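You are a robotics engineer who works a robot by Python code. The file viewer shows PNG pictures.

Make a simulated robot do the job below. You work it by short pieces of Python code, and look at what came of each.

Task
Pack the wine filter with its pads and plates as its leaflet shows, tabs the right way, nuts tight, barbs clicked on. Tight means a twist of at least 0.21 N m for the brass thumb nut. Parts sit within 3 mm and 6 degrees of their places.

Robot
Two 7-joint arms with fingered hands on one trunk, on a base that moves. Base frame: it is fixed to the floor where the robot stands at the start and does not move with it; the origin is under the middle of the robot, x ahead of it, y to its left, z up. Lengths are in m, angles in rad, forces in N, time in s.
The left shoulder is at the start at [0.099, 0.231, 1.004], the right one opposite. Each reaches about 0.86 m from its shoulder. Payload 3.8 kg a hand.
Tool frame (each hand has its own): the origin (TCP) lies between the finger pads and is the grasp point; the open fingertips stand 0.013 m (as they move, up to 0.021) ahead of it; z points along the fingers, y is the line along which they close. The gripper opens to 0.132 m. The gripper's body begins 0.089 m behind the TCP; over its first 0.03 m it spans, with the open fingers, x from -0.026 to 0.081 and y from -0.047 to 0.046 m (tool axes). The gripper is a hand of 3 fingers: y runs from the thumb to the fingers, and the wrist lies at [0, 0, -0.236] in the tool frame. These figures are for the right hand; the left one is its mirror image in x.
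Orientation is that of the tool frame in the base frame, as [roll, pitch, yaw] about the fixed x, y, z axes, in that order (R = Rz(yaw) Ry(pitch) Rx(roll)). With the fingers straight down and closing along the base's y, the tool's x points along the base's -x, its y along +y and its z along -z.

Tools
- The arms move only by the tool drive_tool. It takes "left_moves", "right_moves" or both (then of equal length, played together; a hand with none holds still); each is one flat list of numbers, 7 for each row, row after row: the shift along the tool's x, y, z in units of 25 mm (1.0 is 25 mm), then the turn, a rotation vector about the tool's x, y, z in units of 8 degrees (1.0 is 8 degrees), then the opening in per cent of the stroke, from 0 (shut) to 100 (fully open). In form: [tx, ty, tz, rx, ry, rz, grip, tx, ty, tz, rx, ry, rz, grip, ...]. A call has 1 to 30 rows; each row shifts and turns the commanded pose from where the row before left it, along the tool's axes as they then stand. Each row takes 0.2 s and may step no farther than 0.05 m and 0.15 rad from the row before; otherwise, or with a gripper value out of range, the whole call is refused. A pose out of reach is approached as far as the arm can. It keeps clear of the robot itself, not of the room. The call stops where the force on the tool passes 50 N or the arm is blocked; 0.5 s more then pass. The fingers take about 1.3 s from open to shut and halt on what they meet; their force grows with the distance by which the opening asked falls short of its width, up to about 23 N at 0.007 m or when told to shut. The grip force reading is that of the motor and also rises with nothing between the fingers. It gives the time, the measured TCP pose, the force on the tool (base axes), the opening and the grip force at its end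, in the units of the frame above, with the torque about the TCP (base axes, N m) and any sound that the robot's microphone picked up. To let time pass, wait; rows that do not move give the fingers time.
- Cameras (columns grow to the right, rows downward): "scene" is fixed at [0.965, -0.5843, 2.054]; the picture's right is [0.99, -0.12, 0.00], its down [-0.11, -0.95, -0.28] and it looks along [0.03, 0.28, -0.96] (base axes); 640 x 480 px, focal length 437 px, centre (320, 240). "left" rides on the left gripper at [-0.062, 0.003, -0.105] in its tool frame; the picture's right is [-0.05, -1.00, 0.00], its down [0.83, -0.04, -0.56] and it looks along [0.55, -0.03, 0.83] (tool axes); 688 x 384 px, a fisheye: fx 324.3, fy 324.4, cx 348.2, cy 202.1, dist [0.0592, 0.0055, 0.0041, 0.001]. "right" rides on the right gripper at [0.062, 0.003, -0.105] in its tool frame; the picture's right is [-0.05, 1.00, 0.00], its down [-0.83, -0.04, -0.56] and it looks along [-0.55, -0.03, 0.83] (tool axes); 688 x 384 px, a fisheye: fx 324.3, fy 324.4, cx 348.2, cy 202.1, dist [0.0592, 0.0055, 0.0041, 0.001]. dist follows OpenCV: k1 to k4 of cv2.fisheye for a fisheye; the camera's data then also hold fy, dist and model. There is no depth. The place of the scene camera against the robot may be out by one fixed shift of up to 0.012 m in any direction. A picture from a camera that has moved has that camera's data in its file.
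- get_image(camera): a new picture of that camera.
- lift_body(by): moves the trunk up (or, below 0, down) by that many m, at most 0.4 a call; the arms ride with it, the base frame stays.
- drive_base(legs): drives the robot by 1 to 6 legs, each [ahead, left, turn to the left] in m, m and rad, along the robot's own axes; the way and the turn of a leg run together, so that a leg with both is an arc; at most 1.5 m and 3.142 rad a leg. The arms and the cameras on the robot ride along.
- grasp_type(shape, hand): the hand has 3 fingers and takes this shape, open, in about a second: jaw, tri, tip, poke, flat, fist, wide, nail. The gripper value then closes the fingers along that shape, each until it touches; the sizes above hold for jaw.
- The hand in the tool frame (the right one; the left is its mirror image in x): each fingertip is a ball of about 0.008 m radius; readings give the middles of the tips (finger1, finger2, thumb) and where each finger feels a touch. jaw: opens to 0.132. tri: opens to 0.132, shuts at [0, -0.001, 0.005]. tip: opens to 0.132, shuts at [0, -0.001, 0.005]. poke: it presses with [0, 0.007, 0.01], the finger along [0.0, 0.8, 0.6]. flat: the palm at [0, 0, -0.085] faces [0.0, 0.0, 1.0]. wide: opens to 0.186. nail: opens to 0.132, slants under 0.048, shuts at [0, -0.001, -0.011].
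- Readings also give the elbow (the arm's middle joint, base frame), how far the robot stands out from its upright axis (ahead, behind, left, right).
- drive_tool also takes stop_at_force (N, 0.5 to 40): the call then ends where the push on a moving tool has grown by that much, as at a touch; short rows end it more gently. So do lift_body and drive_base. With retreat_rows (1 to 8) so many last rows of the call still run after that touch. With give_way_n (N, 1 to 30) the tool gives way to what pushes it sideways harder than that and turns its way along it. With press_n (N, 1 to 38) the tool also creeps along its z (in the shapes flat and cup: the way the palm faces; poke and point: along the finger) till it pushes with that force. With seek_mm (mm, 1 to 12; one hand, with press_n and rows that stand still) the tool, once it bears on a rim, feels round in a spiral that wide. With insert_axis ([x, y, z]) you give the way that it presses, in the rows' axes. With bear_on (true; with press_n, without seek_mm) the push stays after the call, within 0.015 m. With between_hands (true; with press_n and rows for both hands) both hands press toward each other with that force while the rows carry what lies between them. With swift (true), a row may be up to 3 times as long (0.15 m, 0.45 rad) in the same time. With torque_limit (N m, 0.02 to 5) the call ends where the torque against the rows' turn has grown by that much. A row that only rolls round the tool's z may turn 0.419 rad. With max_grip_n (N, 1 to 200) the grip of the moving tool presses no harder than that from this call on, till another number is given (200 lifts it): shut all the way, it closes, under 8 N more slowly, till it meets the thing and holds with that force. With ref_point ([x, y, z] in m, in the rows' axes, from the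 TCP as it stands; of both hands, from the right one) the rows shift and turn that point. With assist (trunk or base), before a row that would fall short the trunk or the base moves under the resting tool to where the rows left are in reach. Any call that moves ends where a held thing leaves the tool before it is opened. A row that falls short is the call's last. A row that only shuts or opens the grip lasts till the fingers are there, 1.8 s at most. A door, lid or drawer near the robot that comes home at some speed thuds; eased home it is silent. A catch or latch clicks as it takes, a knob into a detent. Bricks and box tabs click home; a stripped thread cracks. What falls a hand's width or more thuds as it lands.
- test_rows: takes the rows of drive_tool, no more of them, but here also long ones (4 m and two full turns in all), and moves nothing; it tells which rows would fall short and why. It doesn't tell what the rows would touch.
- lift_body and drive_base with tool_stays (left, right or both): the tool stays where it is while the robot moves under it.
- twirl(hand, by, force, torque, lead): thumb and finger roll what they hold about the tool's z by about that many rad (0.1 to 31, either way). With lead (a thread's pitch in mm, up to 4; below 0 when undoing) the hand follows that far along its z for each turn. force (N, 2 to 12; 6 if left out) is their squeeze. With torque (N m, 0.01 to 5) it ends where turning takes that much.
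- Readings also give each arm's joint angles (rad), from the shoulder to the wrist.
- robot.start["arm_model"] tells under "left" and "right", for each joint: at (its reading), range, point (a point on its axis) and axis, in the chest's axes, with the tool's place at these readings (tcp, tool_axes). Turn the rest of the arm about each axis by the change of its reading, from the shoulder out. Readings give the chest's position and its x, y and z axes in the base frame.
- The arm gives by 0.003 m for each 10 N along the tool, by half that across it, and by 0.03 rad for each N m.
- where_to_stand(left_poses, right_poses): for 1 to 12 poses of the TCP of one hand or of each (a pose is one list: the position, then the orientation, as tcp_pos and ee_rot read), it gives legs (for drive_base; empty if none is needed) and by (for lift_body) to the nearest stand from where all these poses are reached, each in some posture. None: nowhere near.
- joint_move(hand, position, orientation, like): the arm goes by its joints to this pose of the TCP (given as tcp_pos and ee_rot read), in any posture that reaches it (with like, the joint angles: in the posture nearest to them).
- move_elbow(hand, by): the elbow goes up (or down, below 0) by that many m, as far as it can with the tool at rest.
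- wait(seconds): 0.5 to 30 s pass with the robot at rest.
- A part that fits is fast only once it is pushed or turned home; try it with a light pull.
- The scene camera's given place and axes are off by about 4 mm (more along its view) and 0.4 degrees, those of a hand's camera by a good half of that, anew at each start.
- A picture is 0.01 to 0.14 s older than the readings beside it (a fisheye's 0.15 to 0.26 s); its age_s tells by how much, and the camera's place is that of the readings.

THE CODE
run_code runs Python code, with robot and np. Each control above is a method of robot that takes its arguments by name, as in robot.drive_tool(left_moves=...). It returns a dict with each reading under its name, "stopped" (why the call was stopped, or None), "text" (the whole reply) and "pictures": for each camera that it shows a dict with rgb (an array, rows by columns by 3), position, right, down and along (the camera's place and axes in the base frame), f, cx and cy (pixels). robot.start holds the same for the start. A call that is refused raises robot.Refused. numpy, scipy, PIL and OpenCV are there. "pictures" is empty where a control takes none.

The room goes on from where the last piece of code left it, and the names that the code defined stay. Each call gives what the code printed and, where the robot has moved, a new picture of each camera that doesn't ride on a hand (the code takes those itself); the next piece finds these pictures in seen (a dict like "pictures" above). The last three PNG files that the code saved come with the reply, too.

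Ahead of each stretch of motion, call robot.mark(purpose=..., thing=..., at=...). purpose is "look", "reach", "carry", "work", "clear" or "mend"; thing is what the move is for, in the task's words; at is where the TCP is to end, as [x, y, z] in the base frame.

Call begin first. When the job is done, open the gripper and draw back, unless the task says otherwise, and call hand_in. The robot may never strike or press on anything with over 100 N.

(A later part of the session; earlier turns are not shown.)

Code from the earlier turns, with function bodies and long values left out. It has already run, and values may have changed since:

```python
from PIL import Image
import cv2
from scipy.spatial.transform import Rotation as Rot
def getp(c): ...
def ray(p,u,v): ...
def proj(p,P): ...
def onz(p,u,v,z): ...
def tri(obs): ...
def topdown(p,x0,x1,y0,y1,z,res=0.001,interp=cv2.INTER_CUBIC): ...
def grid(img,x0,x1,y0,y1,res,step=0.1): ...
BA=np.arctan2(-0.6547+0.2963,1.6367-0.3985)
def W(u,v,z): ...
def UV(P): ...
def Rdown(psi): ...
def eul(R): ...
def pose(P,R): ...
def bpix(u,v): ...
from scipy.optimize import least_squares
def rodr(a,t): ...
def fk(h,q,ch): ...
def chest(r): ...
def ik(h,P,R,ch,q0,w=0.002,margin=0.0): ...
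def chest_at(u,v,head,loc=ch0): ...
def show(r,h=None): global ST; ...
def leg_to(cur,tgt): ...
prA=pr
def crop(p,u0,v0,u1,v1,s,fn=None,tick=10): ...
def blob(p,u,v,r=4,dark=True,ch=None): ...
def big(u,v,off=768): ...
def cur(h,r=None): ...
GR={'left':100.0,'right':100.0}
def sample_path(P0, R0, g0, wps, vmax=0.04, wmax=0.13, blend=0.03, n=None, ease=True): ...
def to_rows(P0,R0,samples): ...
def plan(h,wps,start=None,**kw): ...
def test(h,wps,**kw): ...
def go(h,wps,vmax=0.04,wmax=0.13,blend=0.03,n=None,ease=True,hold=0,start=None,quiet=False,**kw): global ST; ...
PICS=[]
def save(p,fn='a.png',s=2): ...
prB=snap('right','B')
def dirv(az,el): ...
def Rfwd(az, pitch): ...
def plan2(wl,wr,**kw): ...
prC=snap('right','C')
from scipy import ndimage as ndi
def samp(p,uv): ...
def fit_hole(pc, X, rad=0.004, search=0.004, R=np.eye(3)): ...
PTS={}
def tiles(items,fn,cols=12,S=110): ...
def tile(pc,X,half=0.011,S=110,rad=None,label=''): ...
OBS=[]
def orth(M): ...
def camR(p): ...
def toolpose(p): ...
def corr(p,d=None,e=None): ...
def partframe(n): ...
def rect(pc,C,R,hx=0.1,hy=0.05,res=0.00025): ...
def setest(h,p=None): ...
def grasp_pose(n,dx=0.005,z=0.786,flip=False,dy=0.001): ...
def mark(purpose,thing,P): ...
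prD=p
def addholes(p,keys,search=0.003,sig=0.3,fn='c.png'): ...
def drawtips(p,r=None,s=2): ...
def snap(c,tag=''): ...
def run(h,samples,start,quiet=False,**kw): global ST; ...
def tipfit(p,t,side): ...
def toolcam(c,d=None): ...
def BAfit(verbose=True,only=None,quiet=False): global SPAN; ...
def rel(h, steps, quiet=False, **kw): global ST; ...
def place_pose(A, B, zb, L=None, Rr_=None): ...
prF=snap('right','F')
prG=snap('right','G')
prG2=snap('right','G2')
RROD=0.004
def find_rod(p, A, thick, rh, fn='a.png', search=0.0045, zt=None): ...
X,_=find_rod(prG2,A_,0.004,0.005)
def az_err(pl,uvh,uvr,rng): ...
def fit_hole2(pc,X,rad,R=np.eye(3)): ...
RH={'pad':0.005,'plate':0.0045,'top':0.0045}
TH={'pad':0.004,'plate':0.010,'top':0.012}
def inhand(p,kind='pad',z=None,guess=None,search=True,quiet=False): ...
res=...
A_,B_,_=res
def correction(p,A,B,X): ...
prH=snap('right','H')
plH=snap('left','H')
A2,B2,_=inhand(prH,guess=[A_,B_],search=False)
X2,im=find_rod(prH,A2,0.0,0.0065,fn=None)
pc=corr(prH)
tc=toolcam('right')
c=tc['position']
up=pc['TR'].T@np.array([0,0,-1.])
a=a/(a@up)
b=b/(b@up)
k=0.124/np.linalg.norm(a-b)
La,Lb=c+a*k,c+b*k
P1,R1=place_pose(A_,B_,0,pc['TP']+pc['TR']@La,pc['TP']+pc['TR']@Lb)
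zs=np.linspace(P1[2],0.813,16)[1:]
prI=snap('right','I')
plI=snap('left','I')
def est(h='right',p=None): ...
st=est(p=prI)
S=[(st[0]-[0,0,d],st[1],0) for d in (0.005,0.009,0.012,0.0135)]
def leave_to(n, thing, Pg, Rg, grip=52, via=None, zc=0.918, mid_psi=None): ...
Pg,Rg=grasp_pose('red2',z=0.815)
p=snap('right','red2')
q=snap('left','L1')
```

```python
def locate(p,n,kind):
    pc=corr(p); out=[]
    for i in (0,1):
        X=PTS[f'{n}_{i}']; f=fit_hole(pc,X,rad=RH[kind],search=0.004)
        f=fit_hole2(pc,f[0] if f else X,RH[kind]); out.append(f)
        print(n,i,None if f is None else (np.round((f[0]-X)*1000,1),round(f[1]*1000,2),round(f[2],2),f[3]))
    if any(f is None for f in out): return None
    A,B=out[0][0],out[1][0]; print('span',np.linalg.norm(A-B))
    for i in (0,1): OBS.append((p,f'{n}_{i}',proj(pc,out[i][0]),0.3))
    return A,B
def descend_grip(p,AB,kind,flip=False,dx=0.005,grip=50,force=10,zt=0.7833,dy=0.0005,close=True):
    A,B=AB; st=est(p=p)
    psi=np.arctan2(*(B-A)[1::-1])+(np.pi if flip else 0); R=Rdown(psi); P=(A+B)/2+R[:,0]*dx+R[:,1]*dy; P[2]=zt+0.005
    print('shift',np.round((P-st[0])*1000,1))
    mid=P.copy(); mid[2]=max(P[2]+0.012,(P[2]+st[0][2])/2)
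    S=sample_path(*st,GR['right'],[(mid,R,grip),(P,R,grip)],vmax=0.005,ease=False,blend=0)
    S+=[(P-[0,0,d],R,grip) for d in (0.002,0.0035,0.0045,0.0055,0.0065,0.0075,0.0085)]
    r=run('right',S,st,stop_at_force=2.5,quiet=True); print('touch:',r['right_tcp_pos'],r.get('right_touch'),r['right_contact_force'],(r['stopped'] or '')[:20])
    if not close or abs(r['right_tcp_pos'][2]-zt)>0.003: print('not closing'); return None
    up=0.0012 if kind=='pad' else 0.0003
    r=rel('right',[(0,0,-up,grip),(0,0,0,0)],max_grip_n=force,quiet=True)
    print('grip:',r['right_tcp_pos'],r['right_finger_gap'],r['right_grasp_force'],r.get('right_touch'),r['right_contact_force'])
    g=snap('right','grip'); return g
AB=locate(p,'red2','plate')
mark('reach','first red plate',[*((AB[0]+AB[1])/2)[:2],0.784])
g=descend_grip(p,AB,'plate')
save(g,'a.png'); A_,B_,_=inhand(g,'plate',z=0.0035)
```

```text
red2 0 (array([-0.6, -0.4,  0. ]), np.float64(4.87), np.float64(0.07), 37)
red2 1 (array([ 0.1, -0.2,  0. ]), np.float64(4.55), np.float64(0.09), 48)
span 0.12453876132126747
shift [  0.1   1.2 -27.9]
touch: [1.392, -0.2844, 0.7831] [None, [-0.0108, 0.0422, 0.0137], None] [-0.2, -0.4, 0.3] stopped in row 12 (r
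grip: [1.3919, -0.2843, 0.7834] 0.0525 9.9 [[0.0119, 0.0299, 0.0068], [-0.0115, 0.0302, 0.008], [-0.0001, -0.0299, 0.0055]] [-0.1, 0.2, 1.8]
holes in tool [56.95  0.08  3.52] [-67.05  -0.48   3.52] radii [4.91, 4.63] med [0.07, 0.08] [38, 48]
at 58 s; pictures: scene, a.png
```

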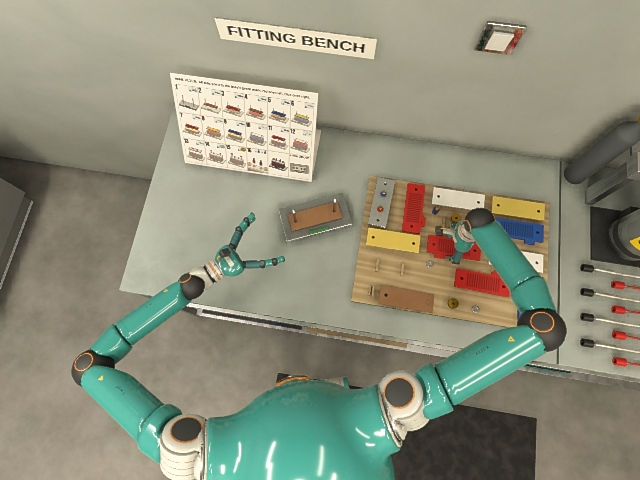

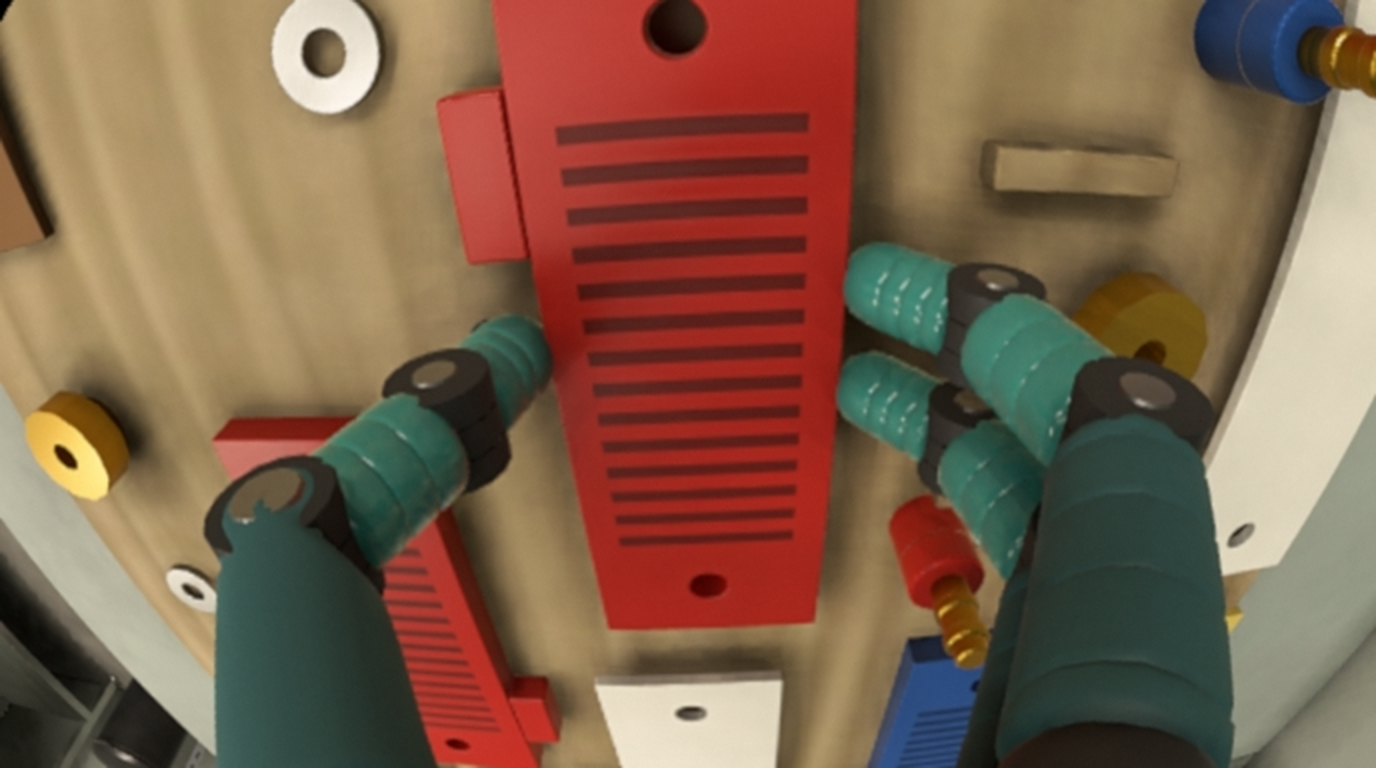

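```python
RH['plate']=0.0047; ZT=0.8934
PTS['tipL']=np.array([0.9284,-0.1459,ZT]); PTS['tipR']=PTS['tipL']+0.124*np.array([np.cos(np.radians(8.44)),np.sin(np.radians(8.44)),0])
def psi_of(R): return np.arctan2(-R[1,0],-R[0,0])
def carry(g,A,B,kind,thing,psi0=None,lift=0.055,fr=0.45,via=None,gap=0.005):
    P0,R0=est(p=g)
    Pp,Rp=place_pose(A,B,ZT+gap+TH[kind])
    psi0=psi_of(R0) if psi0 is None else psi0; psi1=psi_of(Rp)
    d=Pp-P0; d[2]=0; L=np.linalg.norm(d); f=min(fr,max((L-0.22)/L,0.1))
    M=P0+d*f; M[2]=Pp[2]+0.015
    N=P0+d*(1-0.03/L); N[2]=Pp[2]+0.012
    wps=[(P0+[0,0,lift],R0,0)]+(via or [(M,Rdown(psi0+(psi1-psi0)*max(f,0.3)),0)])+[(N,Rp,0),(Pp,Rp,0)]
    t=robot.test_rows(right_moves=plan('right',wps,start=(P0,R0),vmax=0.03,blend=0.03)[:210])['text']
    if not t.startswith('every row'): print(t); return None
    mark('carry',thing,Pp)
    r=go('right',wps,start=(P0,R0),vmax=0.03,blend=0.03,hold=2,quiet=True)
    print(r['stopped'],r['right_tcp_pos'],r['right_finger_gap'],r['right_grasp_force'],r.get('right_mean force'),r['right_joint angles'])
    return look_hover(A,B,kind)
def look_hover(A,B,kind):
    h=snap('right','hover'); l=snap('left','hover')
    A2,B2,_=inhand(h,kind,guess=[A,B],search=False)
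    X,im=find_rod(h,A2,TH[kind],RH[kind],fn=None)
    tc=toolcam('right'); ang=np.linspace(0,2*np.pi,24,endpoint=False); D=np.stack([np.cos(ang),np.sin(ang),0*ang],1)
    b=crop(h,322,275,387,310,14,tick=5)
    for q in proj(tc,B2+D*RH[kind]): cv2.circle(b,(int((q[0]-322+.5)*14),int((q[1]-275+.5)*14)),2,(0,255,0),-1)
    c=crop(l,250,10,432,110,5)
    pc=corr(h); pl_=corr(l)
    Image.fromarray(np.vstack([im,b,c])).save('a.png')
    st,tg=correction(h,A2,B2,X)
    return dict(h=h,l=l,A=A2,B=B2,X=X,st=st,tg=tg,kind=kind)
H=carry(g,A_,B_,'plate','first red plate')
```

```text
None [0.9825, -0.1364, 0.9113] 0.0505 10.4 [-0.36, 0.34, -0.51] [2.086, 0.801, -1.293, 1.096, 1.665, -1.677, 0.681]
holes in tool [57.02  0.49  3.96] [-66.98   0.02   3.96] radii [5.0, 4.64] med [0.03, 0.08] [40, 48]
rod in tool [55.8193  0.4907 18.7717] by readings [55.7747 -0.222  17.8424] score 66.8 n 27
correction mm [1.23 0.17 0.  ] mrad [-0.5  2.3 -0.3]
at 62 s; pictures: scene, a.png
```

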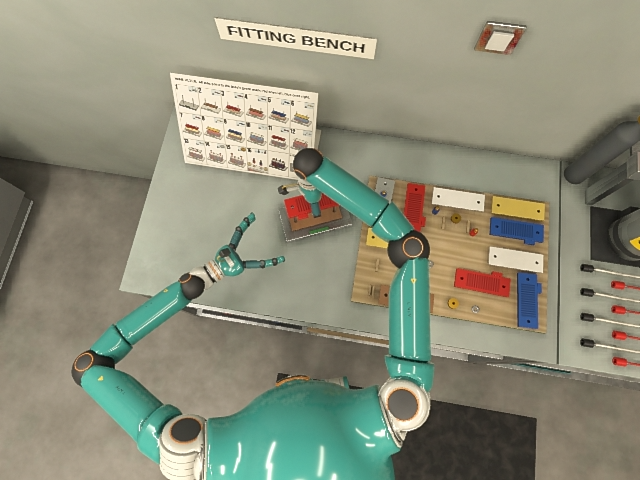

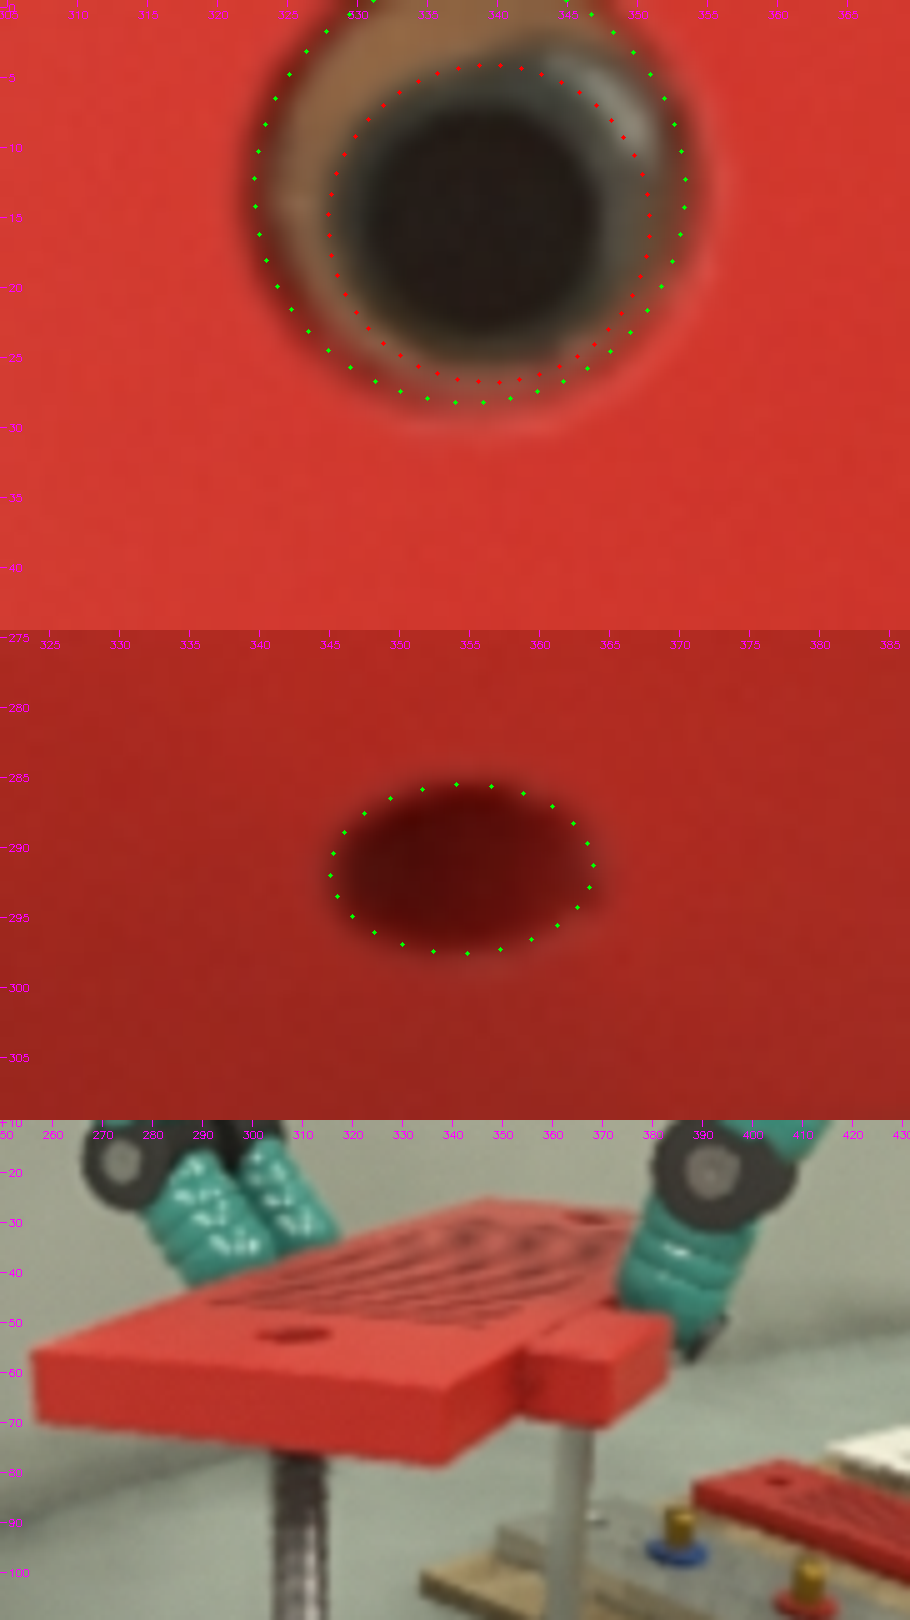

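```python
STACK=0.782+0.004
def lower(H,ztop,thing,extra=0.002,zmin=0.7985,stop=3.5):
    st=H['st']; P1,R1=H['tg']; zA=(H['A'][2]+H['B'][2])/2
    zend=max(ztop+TH[H['kind']]+zA,zmin); z=P1[2]; zeng=ZT+TH[H['kind']]+zA-0.003
    zs=[z-0.0005]
    while zs[-1]>zeng: zs.append(zs[-1]-0.002)
    a=zs[-1]; n=max(int(np.ceil((a-(zend+0.003))/0.0049)),1); zs+=list(np.linspace(a,zend+0.003,n+1)[1:])
    zs+=[zend+0.001,zend]+([zend-d for d in np.arange(0.001,extra+1e-6,0.001)])
    mark('carry',thing,[P1[0],P1[1],zend])
    S=[(np.r_[P1[:2],zz],R1,0) for zz in zs]
    if len(S)>30: S=S[:29]+S[-1:]
    r=run('right',S,st,stop_at_force=stop,quiet=True)
    print('rows',len(S),(r['stopped'] or '')[:22],r['right_tcp_pos'],'expected z',round(zend,4),r['right_contact_force'],r['right_moment'],r['right_finger_gap'],{k:v for k,v in r.items() if 'sound' in k or 'heard' in k})
    h=snap('right','down'); l=snap('left','down')
    Image.fromarray(np.hstack([crop(h,200,0,500,384,2,tick=0),crop(l,220,0,476,256,3,tick=0)])).save('a.png')
    return r,h
r,h=lower(H,STACK,'first red plate',extra=0.002)
```

```text
rows 30  [0.9859, -0.1387, 0.7979] expected z 0.8 [-0.3, -0.9, 1.8] [0.03, 0.01, 0.01] 0.0506 {}
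at 69 s; pictures: scene, a.png
```

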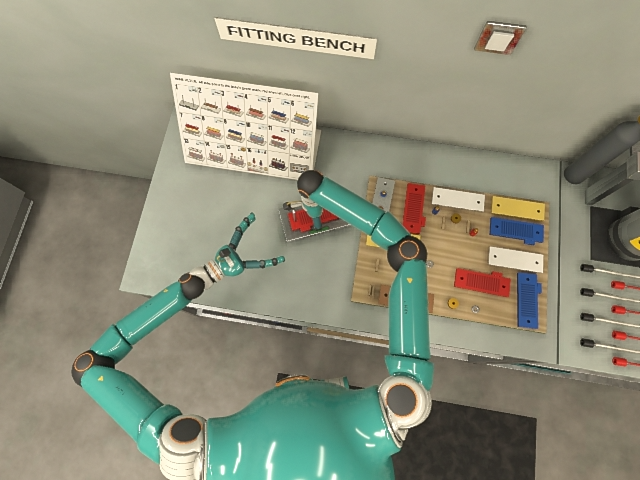

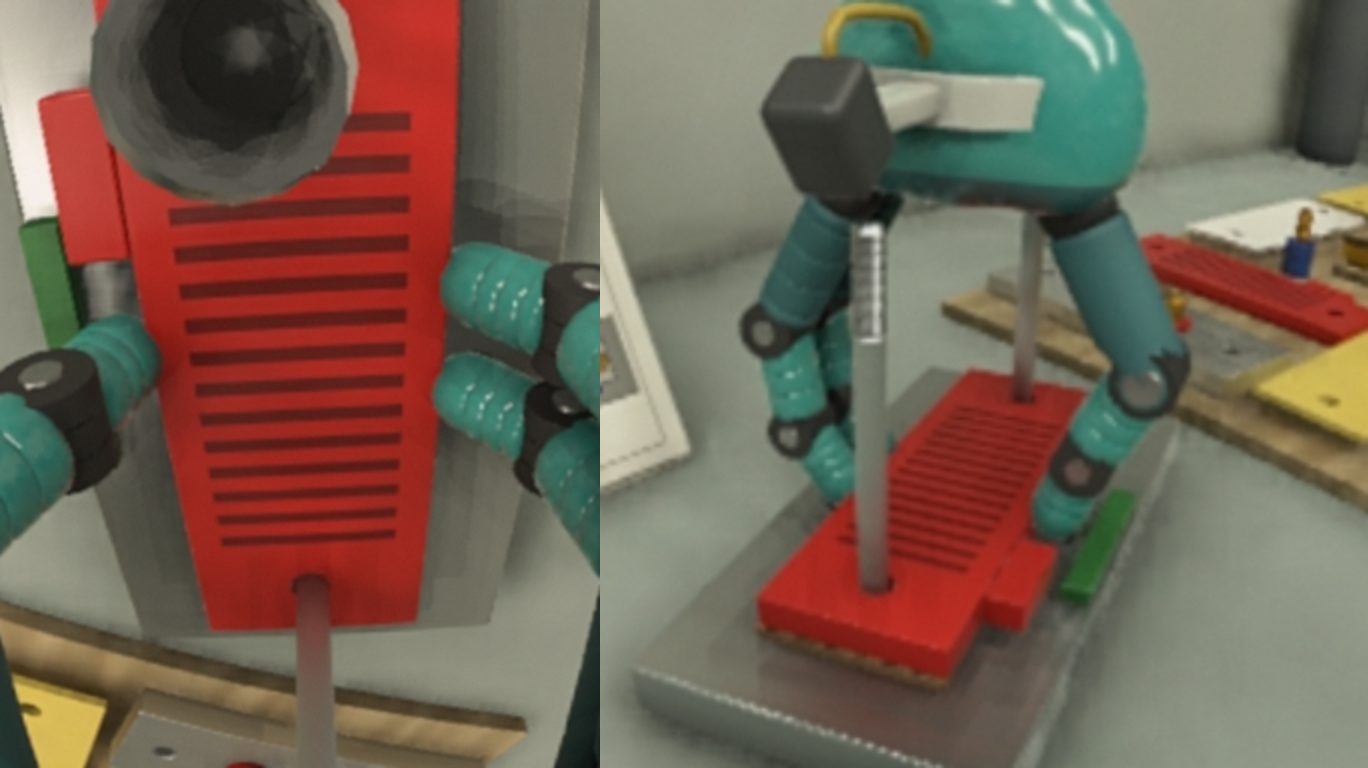

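```python
STACK+=0.010
def leave_to(thing,Pg,Rg,grip=52,via=None,zc=0.918,mid_psi=None,g0=48,fm=0.17):
    P0,R0=est()
    psi0=psi_of(R0); psi1=psi_of(Rg) if mid_psi is None else mid_psi
    d=Pg-P0; d[2]=0; L=np.linalg.norm(d); f=min(fm/L,0.6)
    M=P0+d*f; M[2]=zc
    wps=[(np.r_[P0[:2],zc+0.004],R0,52),(M,Rdown(psi0+(psi1-psi0)*f),52)]+(via or [])+[(Pg,Rg,grip)]
    GR['right']=g0
    t=robot.test_rows(right_moves=plan('right',wps,start=(P0,R0),vmax=0.035,blend=0.02)[:210])['text']
    if not t.startswith('every row'): print(t); GR['right']=0; return None
    mark('clear','placed part',[P0[0],P0[1],zc])
    rel('right',[(0,0,0,g0)],quiet=True)
    mark('reach',thing,Pg)
    r=go('right',wps,start=(P0,R0),vmax=0.035,blend=0.02,hold=2,quiet=True)
    print(r['stopped'],r['right_tcp_pos'],r['right_finger_gap'],r.get('right_mean force'),r['right_joint angles'])
    p=snap('right','pre'); q=snap('left','L')
    save(p,'a.png'); crop(q,220,30,460,290,4,'b.png',tick=0)
    return p
C,Rp_=partframe('brown2'); Rg=np.stack([-Rp_[:,0],Rp_[:,1],-Rp_[:,2]],1); print(Rg,np.linalg.det(Rg))
Pgrip=C+Rg[:,0]*0.014-Rg[:,2]*0.004; Pg=Pgrip-Rg[:,2]*0.032; print(Pgrip)
p=leave_to('second brown pad',Pg,Rg)
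AB=locate(p,'brown2','pad')
```

```text
[[-0.9568  0.2836 -0.064 ]
 [ 0.2829  0.959   0.0189]
 [ 0.0668 -0.     -0.9978]] 1.0000000000000002
[ 1.2138 -0.4191  0.7844]
None [1.2185, -0.4202, 0.8143] 0.0676 [0.4, 0.29, 0.25] [1.592, 2.005, -1.328, 2.424, 1.672, -1.134, 1.169]
brown2 0 (array([ 0.6, -1.2,  0. ]), np.float64(4.94), np.float64(0.05), 48)
brown2 1 (array([-0.1, -1.1,  0. ]), np.float64(4.8), np.float64(0.1), 48)
span 0.12320532000207127
at 74 s; pictures: scene, a.png, b.png
```

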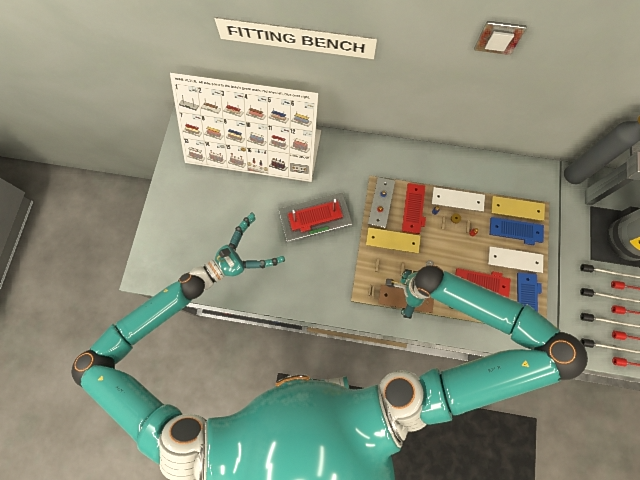

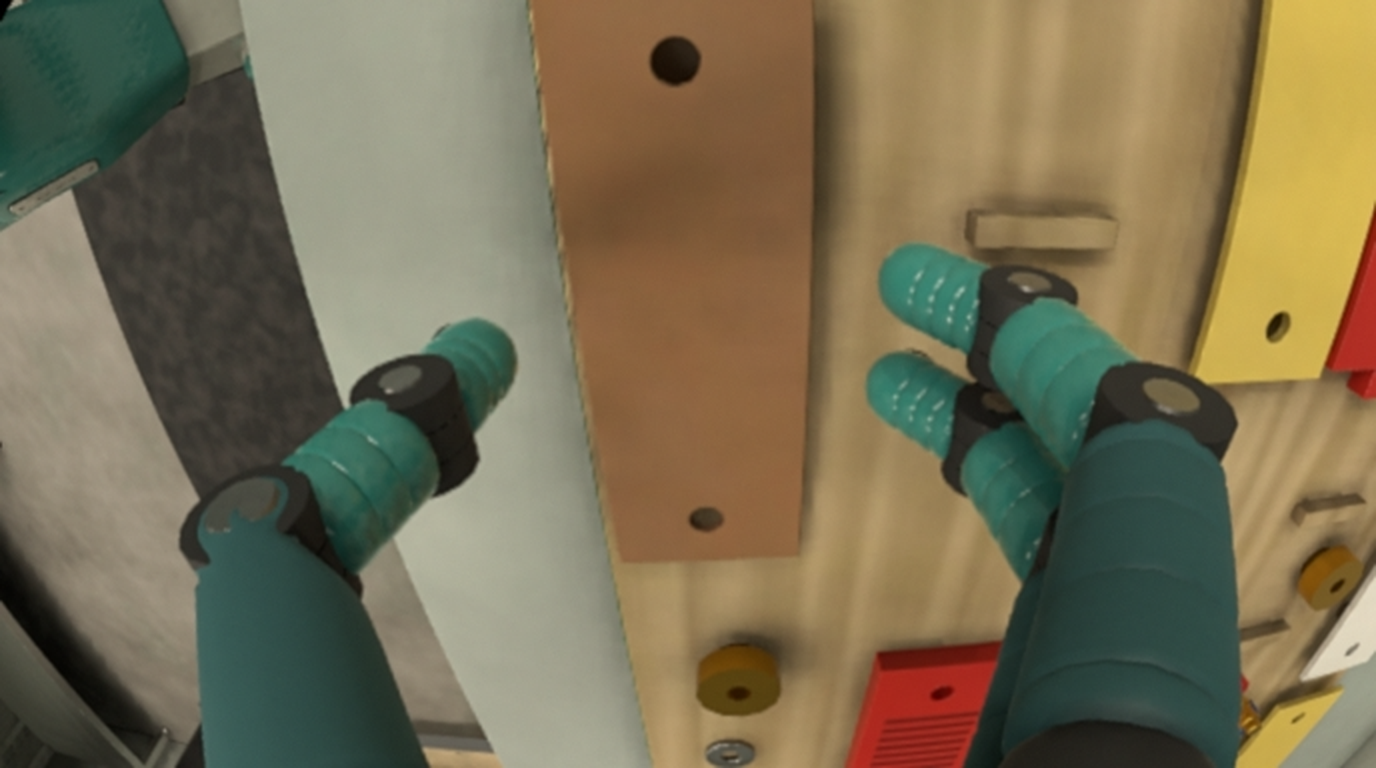

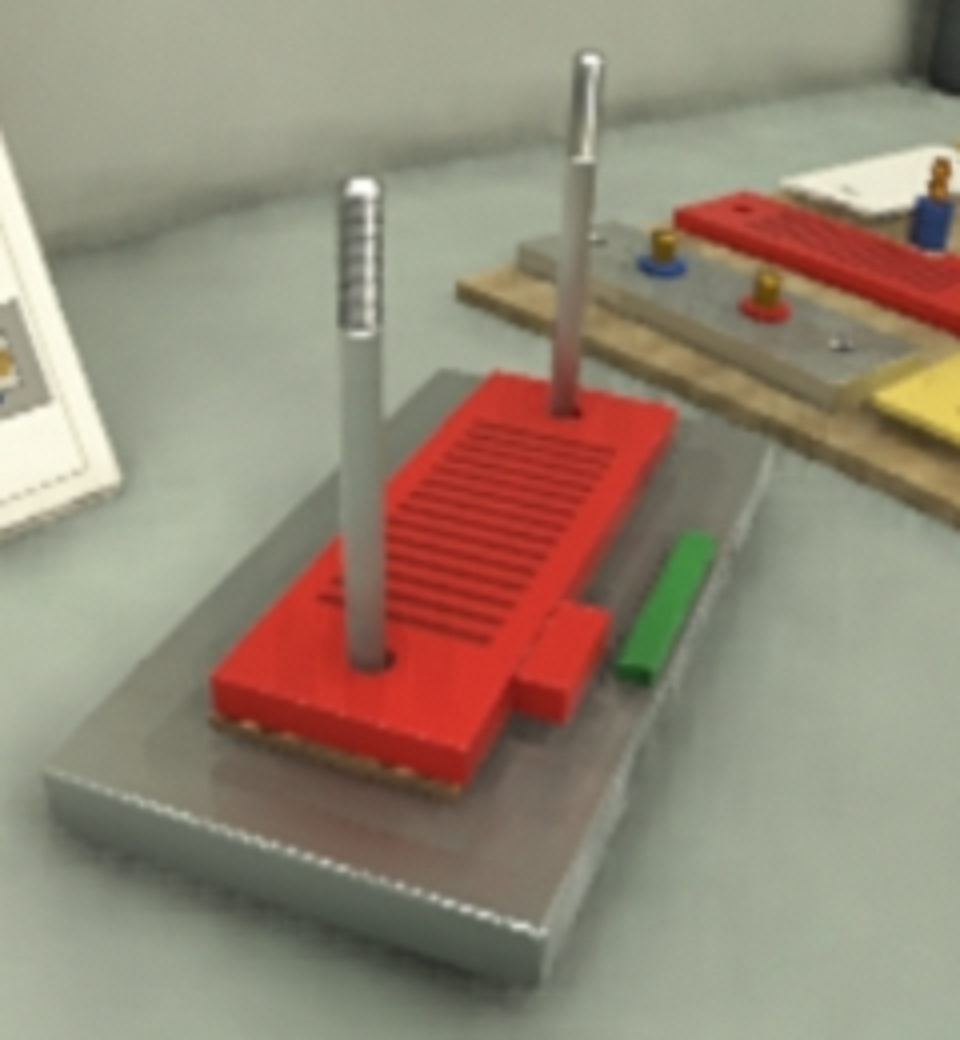

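```python
A,B=AB; st=est(p=p)
ex=(B-A)/np.linalg.norm(B-A); ey=np.cross([0,0,1],ex); ey/=np.linalg.norm(ey); Rg=np.stack([-ex,ey,-np.cross(ex,ey)],1)
Pgrip=(A+B)/2+Rg[:,0]*0.0135-Rg[:,2]*0.004+ey*0.0005
P5=Pgrip-Rg[:,2]*0.005
S=sample_path(*st,52,[(Pgrip-Rg[:,2]*0.017,Rg,50),(P5,Rg,50)],vmax=0.005,ease=False,blend=0)
S+=[(P5+Rg[:,2]*d,Rg,50) for d in (0.002,0.0035,0.0045,0.0055,0.0065,0.0075,0.0085)]
mark('reach','second brown pad',Pgrip)
r=run('right',S,st,stop_at_force=2.5,quiet=True); print('touch:',r['right_tcp_pos'],r.get('right_touch'),r['right_contact_force'],(r['stopped'] or '')[:20],Pgrip)
g0=snap('right'); inhand(g0,'pad',guess=[(0.048,0),(-0.076,0)],z=0.004)
r=rel('right',[(0,0,0,0)],max_grip_n=10,quiet=True)
print('grip:',r['right_tcp_pos'],r['right_finger_gap'],r['right_grasp_force'],r.get('right_touch'),r['right_contact_force'])
g=snap('right','grip'); save(g,'a.png'); A_,B_,_=inhand(g,'pad',guess=[(0.048,0),(-0.076,0)],z=0.004)
```

```text
touch: [1.2124, -0.4182, 0.7846] [None, [-0.016, 0.0428, 0.0139], None] [0.1, -0.3, 0.0] stopped in row 13 (r [ 1.2147 -0.4199  0.7843]
holes in tool [46.74 -0.72  4.2 ] [-77.26  -0.39   4.2 ] radii [4.97, 5.09] med [0.06, 0.1] [48, 48]
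grip: [1.2124, -0.4181, 0.7845] 0.0522 9.8 [[0.0116, 0.0283, 0.0044], [-0.0117, 0.0275, 0.005], [-0.0007, -0.0283, 0.0044]] [-0.1, -0.4, 0.5]
holes in tool [46.56 -0.3   4.29] [-77.44  -0.04   4.29] radii [4.99, 5.02] med [0.03, 0.11] [48, 48]
at 78 s; pictures: scene, a.png
```

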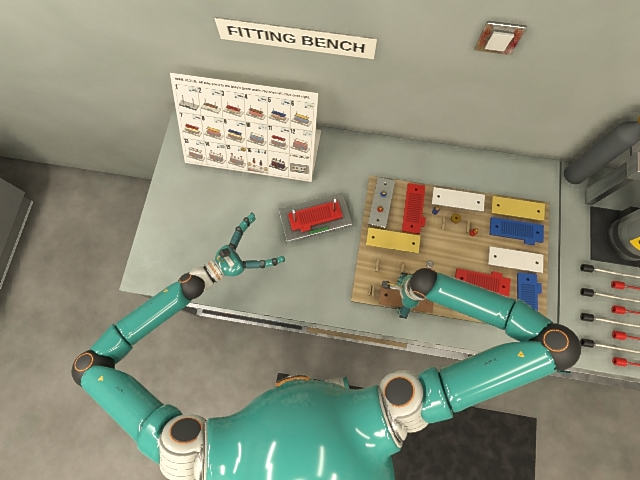

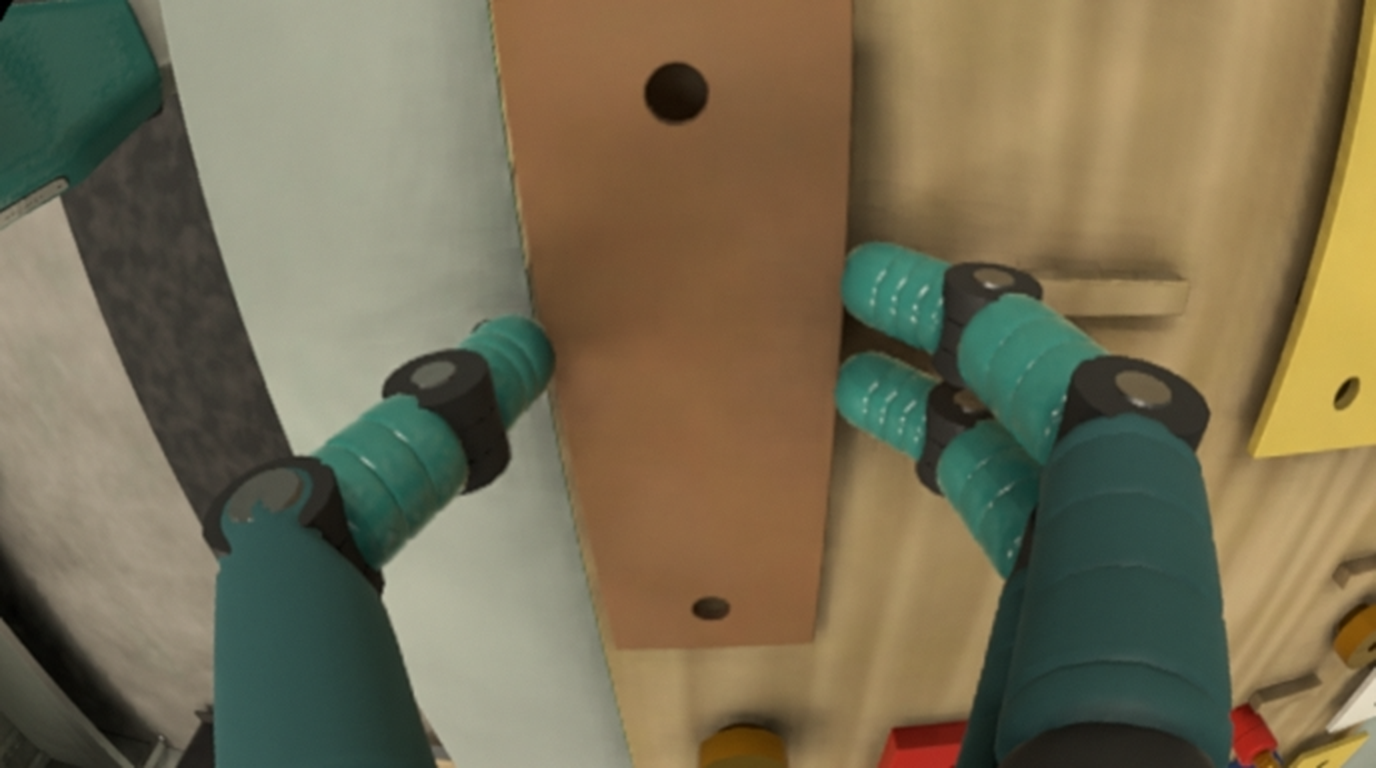

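```python
def find_rod(p,A,thick,rh,fn='a.png',search=0.0045,zt=None):
    pc=corr(p); tc=toolcam('right'); tc['rgb']=p['rgb']
    zt=(pc['TP'][2]-((zt or ZT)-0.0008)); g0=pc['TR'].T@(PTS['tipL']-pc['TP'])
    ang=np.linspace(0,2*np.pi,48,endpoint=False); D=np.stack([np.cos(ang),np.sin(ang),0*ang],1)
    c=tc['position']
    def vis(X,m=0.0004):
        ok=np.ones(X.shape[:-1],bool)
        for z in (A[2],A[2]+thick):
            Y=c+(X-c)*((z-c[2])/(X[...,2:3]-c[2])); ok&=np.linalg.norm(Y[...,:2]-A[:2],axis=-1)<rh-m
        uv=proj(tc,X); return ok&(uv[...,1]>0.5)
    g=np.arange(-0.003,0.003,0.0001); GX,GY=np.meshgrid(g,g); C=np.stack([g0[0]+GX,g0[1]+GY,np.full_like(GX,zt)],-1).reshape(-1,3)
    tot=0
    for rad,w,dz in ((RROD,0.0003,0),(0.0031,0.0003,-0.0008)):
        Xi=C[:,None]+D*(rad-w)+[0,0,dz]; Xo=C[:,None]+D*(rad+w)+[0,0,dz]
        v=vis(Xo,0.0001)&vis(Xi,0.0001); si=samp(tc,proj(tc,Xi)); so=samp(tc,proj(tc,Xo))
        d=np.clip((so-si).sum(-1),-30,70)
        tot=tot+(d*v).sum(1)/(v.sum(1)+10)
    k=tot.argmax(); X=C[k]
    u,v_=proj(tc,A); u0=int(u)-32; v0=max(int(v_)-22,0)
    im=crop(p,u0,v0,u0+65,v0+45,14,tick=5)
    def dots(Q,col):
        for q in proj(tc,Q): cv2.circle(im,(int((q[0]-u0+.5)*14),int((q[1]-v0+.5)*14)),2,col,-1)
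    dots(X+D*RROD,(255,0,0)); dots(X+D*0.0031+[0,0,-0.0008],(255,255,0)); dots(A+D*rh,(0,255,0))
    if fn: Image.fromarray(im).save(fn)
    print('rod in tool',np.round(X*1000,2),'by readings',np.round(g0*1000,2),'score',round(tot[k],1))
    return X,im
def look_hover(A,B,kind):
    h=snap('right','hover'); l=snap('left','hover')
    A2,B2,uv=inhand(h,kind,guess=[A,B],search=False)
    X,im=find_rod(h,A2,TH[kind],RH[kind],fn=None)
    tc=toolcam('right'); ang=np.linspace(0,2*np.pi,24,endpoint=False); D=np.stack([np.cos(ang),np.sin(ang),0*ang],1)
    u0,v0=int(uv[1][0])-32,int(uv[1][1])-12
    b=crop(h,u0,v0,u0+65,v0+24,14,tick=0)
    for q in proj(tc,B2+D*RH[kind]): cv2.circle(b,(int((q[0]-u0+.5)*14),int((q[1]-v0+.5)*14)),2,(0,255,0),-1)
    c=crop(l,250,10,432,110,5)
    Image.fromarray(np.vstack([im,b,c])).resize((683,1100)).save('a.png')
    st,tg=correction(h,A2,B2,X)
    return dict(h=h,l=l,A=A2,B=B2,X=X,st=st,tg=tg,kind=kind)
H=carry(g,A_,B_,'pad','second brown pad',gap=0.006)
```

```text
stopped in row 3 (right hand): the held thing left the tool; the commanded pose is now the measured one [1.2115, -0.4175, 0.8055] 0.0241 0.1 None [1.548, 1.972, -1.306, 2.426, 1.635, -1.119, 1.208]
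no fit [None, (array([-0.0773,  0.0002,  0.0043]), np.float64(0.005906991075803844), np.float64(0.054060161005354324), 12)]
Traceback (most recent call last):
  File "code47", line 40, in <module>
    H=carry(g,A_,B_,'pad','second brown pad',gap=0.006)
  File "code43", line 18, in carry
    return look_hover(A,B,kind)
  File "code47", line 30, in look_hover
    A2,B2,uv=inhand(h,kind,guess=[A,B],search=False)
    ^^^^^^^^
TypeError: cannot unpack non-iterable NoneType object
at 80 s; pictures: scene
```

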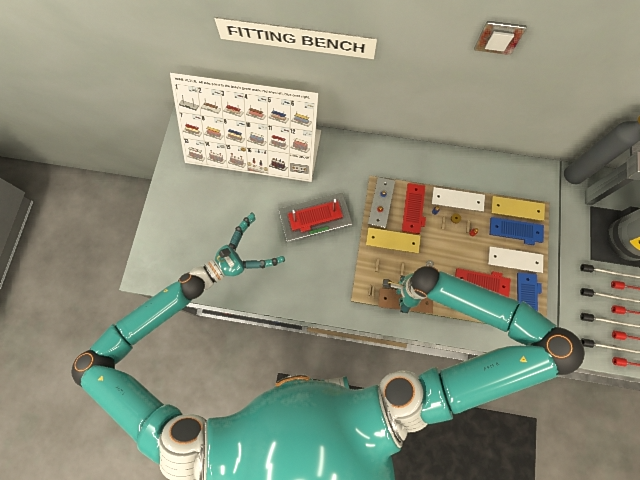

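```python
r=robot.wait(seconds=0.5); show(r,'right')
p=snap('right'); q=snap('left'); save(p,'a.png'); crop(q,540,80,660,220,8,'b.png'); crop(g,220,140,320,220,10,'c.png');
```

```text
stopped=None; clock=80.7; tcp_pos=[1.2113, -0.4179, 0.8059]; ee_rot=[-3.14, -0.069, 2.852]; contact_force=[-0.6, 0.3, -0.4]; moment=[0.02, 0.01, 0.01]; finger_gap=0.0001; grasp_force=10.1; joint angles=[1.55, 1.972, -1.306, 2.428, 1.637, -1.121, 1.208]
  extra: {'left_mean force': [-0.19, -0.22, -0.11], 'right_mean force': [-0.02, 0.09, 0.0]}
at 81 s; pictures: scene, a.png, b.png, c.png
```

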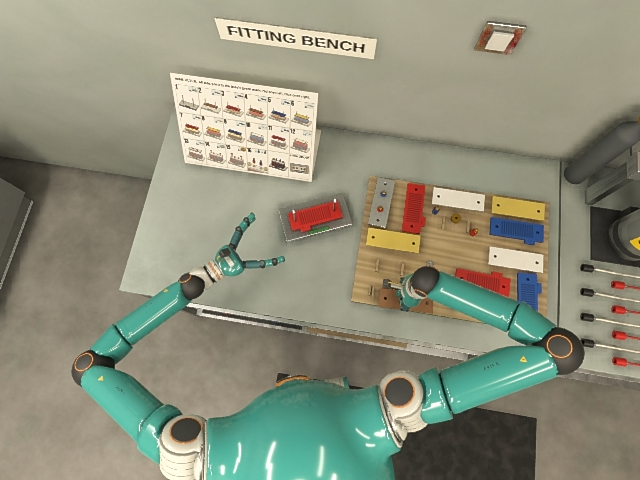

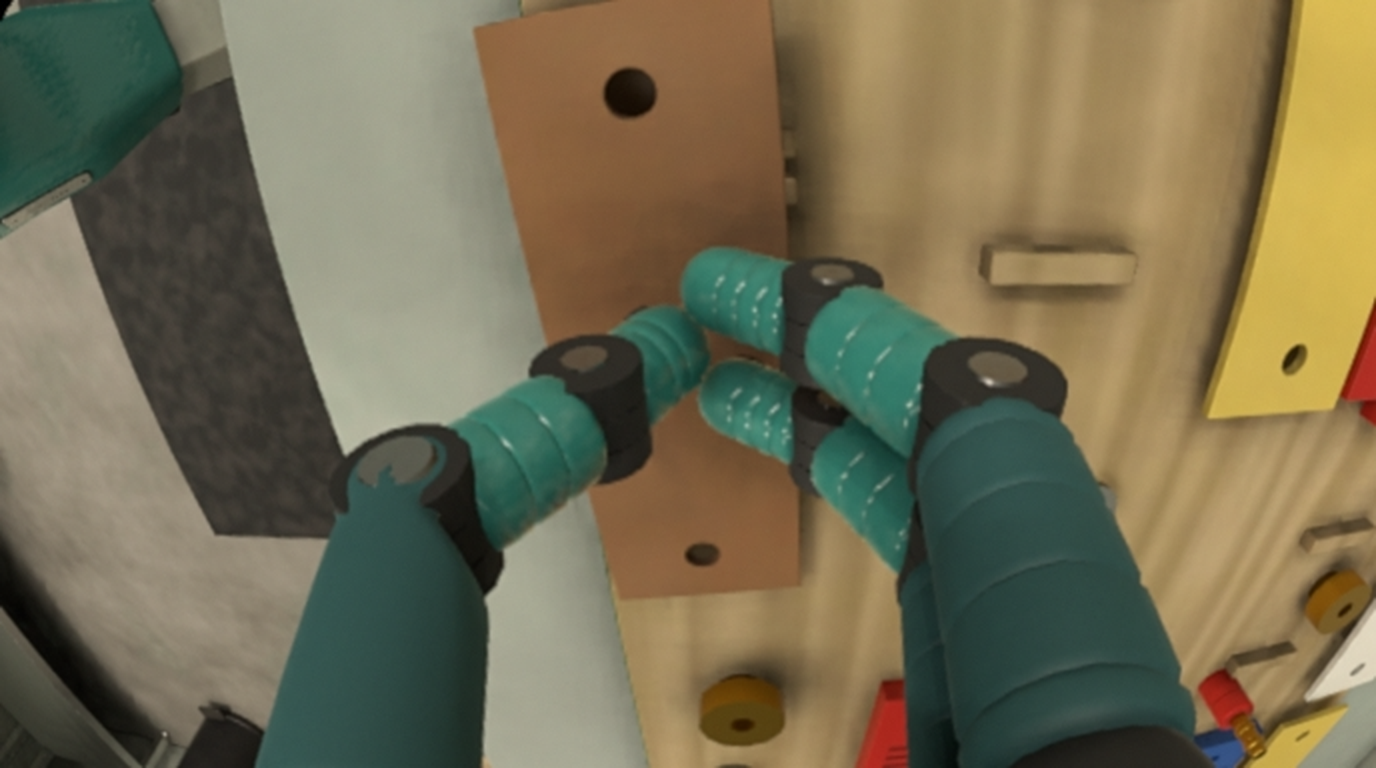

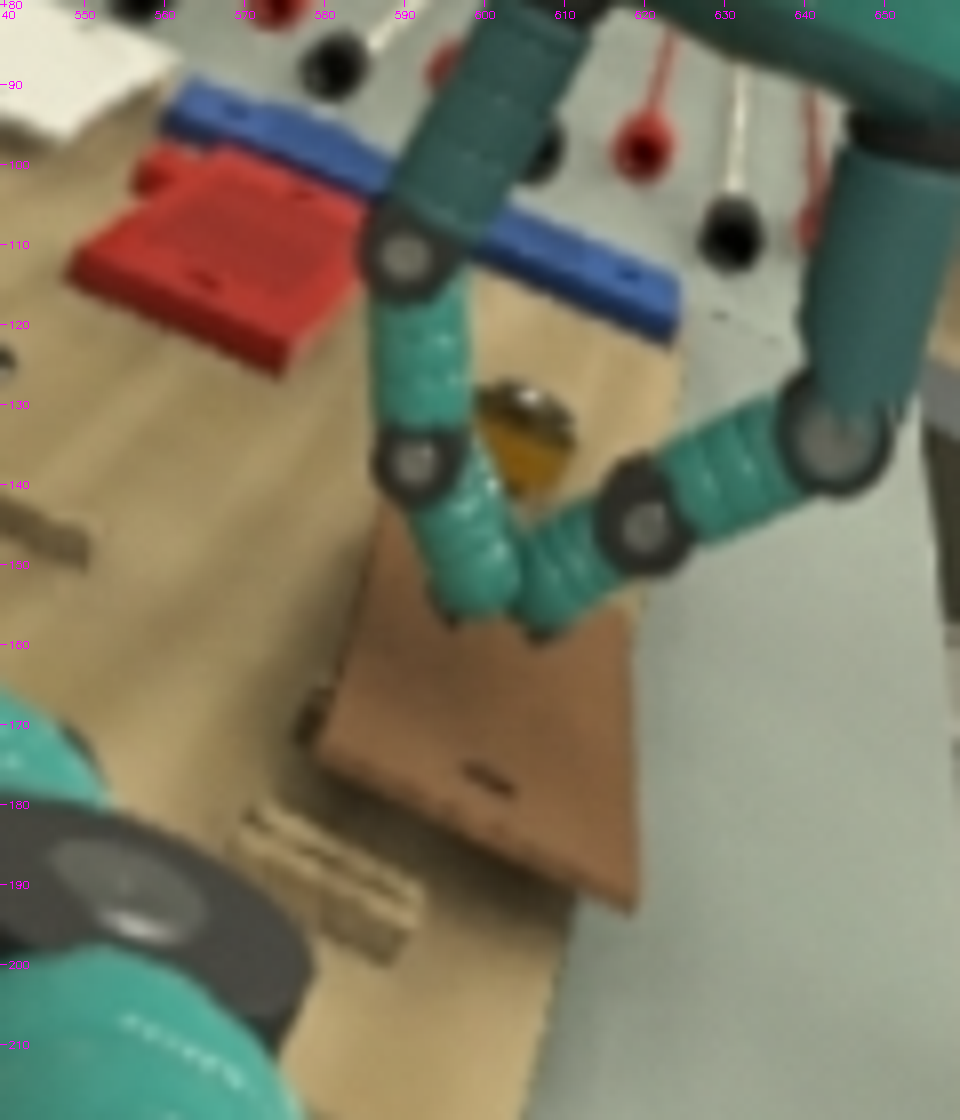

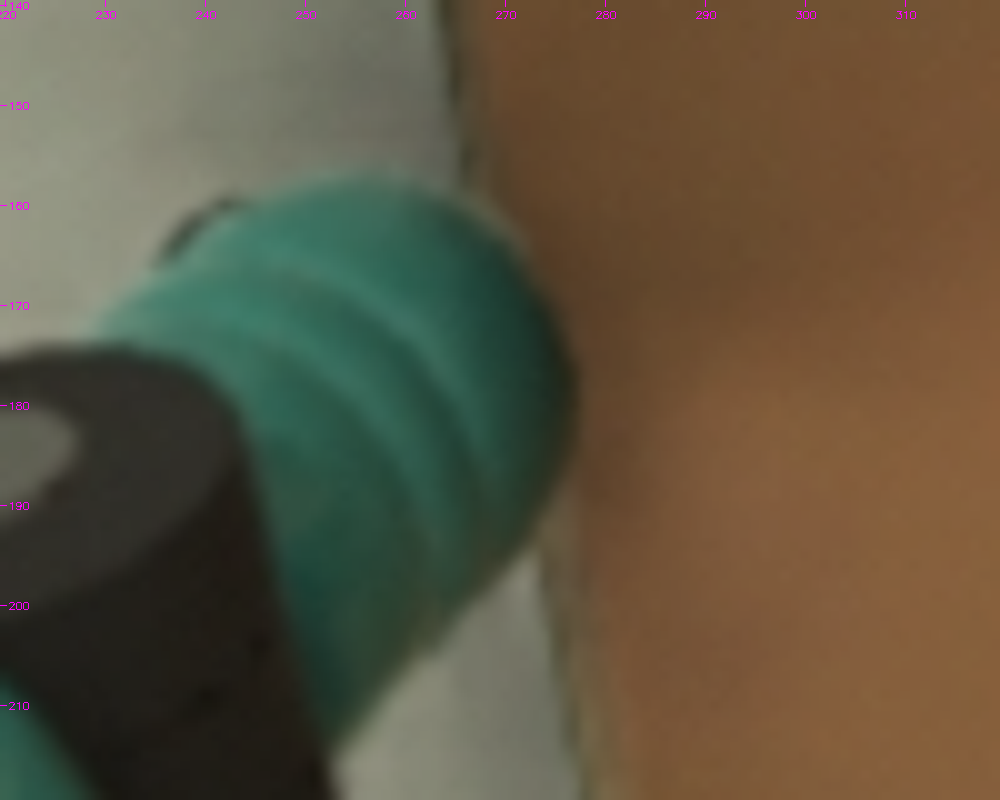

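```python
pc=corr(p); ql=corr(q)
A=onz(pc,314.8,46,0.7834); B=onz(pc,351,277,0.7752)
fa=fit_hole2(pc,A,0.005); fb=fit_hole2(pc,B,0.005); print(fa,fb,np.linalg.norm(fa[0]-fb[0]))
A,B=fa[0],fb[0]; PTS['brown2b_0']=A; PTS['brown2b_1']=B
C,Rp_=partframe('brown2b'); print(UV(A),UV(B),np.degrees(np.arctan2(Rp_[1,0],Rp_[0,0])-BA))
im=rect(pc,C,Rp_,hx=0.1,hy=0.06,res=0.00015); Image.fromarray(im).save('a.png')
print(proj(ql,A),proj(ql,B))
print(tri([(pc,*proj(pc,A)),(ql,600.3,176.8)]))
```

```text
(array([ 1.1647, -0.4147,  0.7834]), np.float64(0.004982789132069824), np.float64(0.03759999459033861), 48) (array([ 1.2853, -0.4426,  0.7752]), np.float64(0.00480922462627676), np.float64(0.0864904575973561), 48) 0.12401577730987623
[0.769  0.0993] [0.8925 0.106 ] 3.097385122364801
[600.8869 176.41  ] [603.2184 150.9675]
(array([ 1.1648, -0.4146,  0.7826]), array([0.0003, 0.0003]))
at 81 s; pictures: a.png
```

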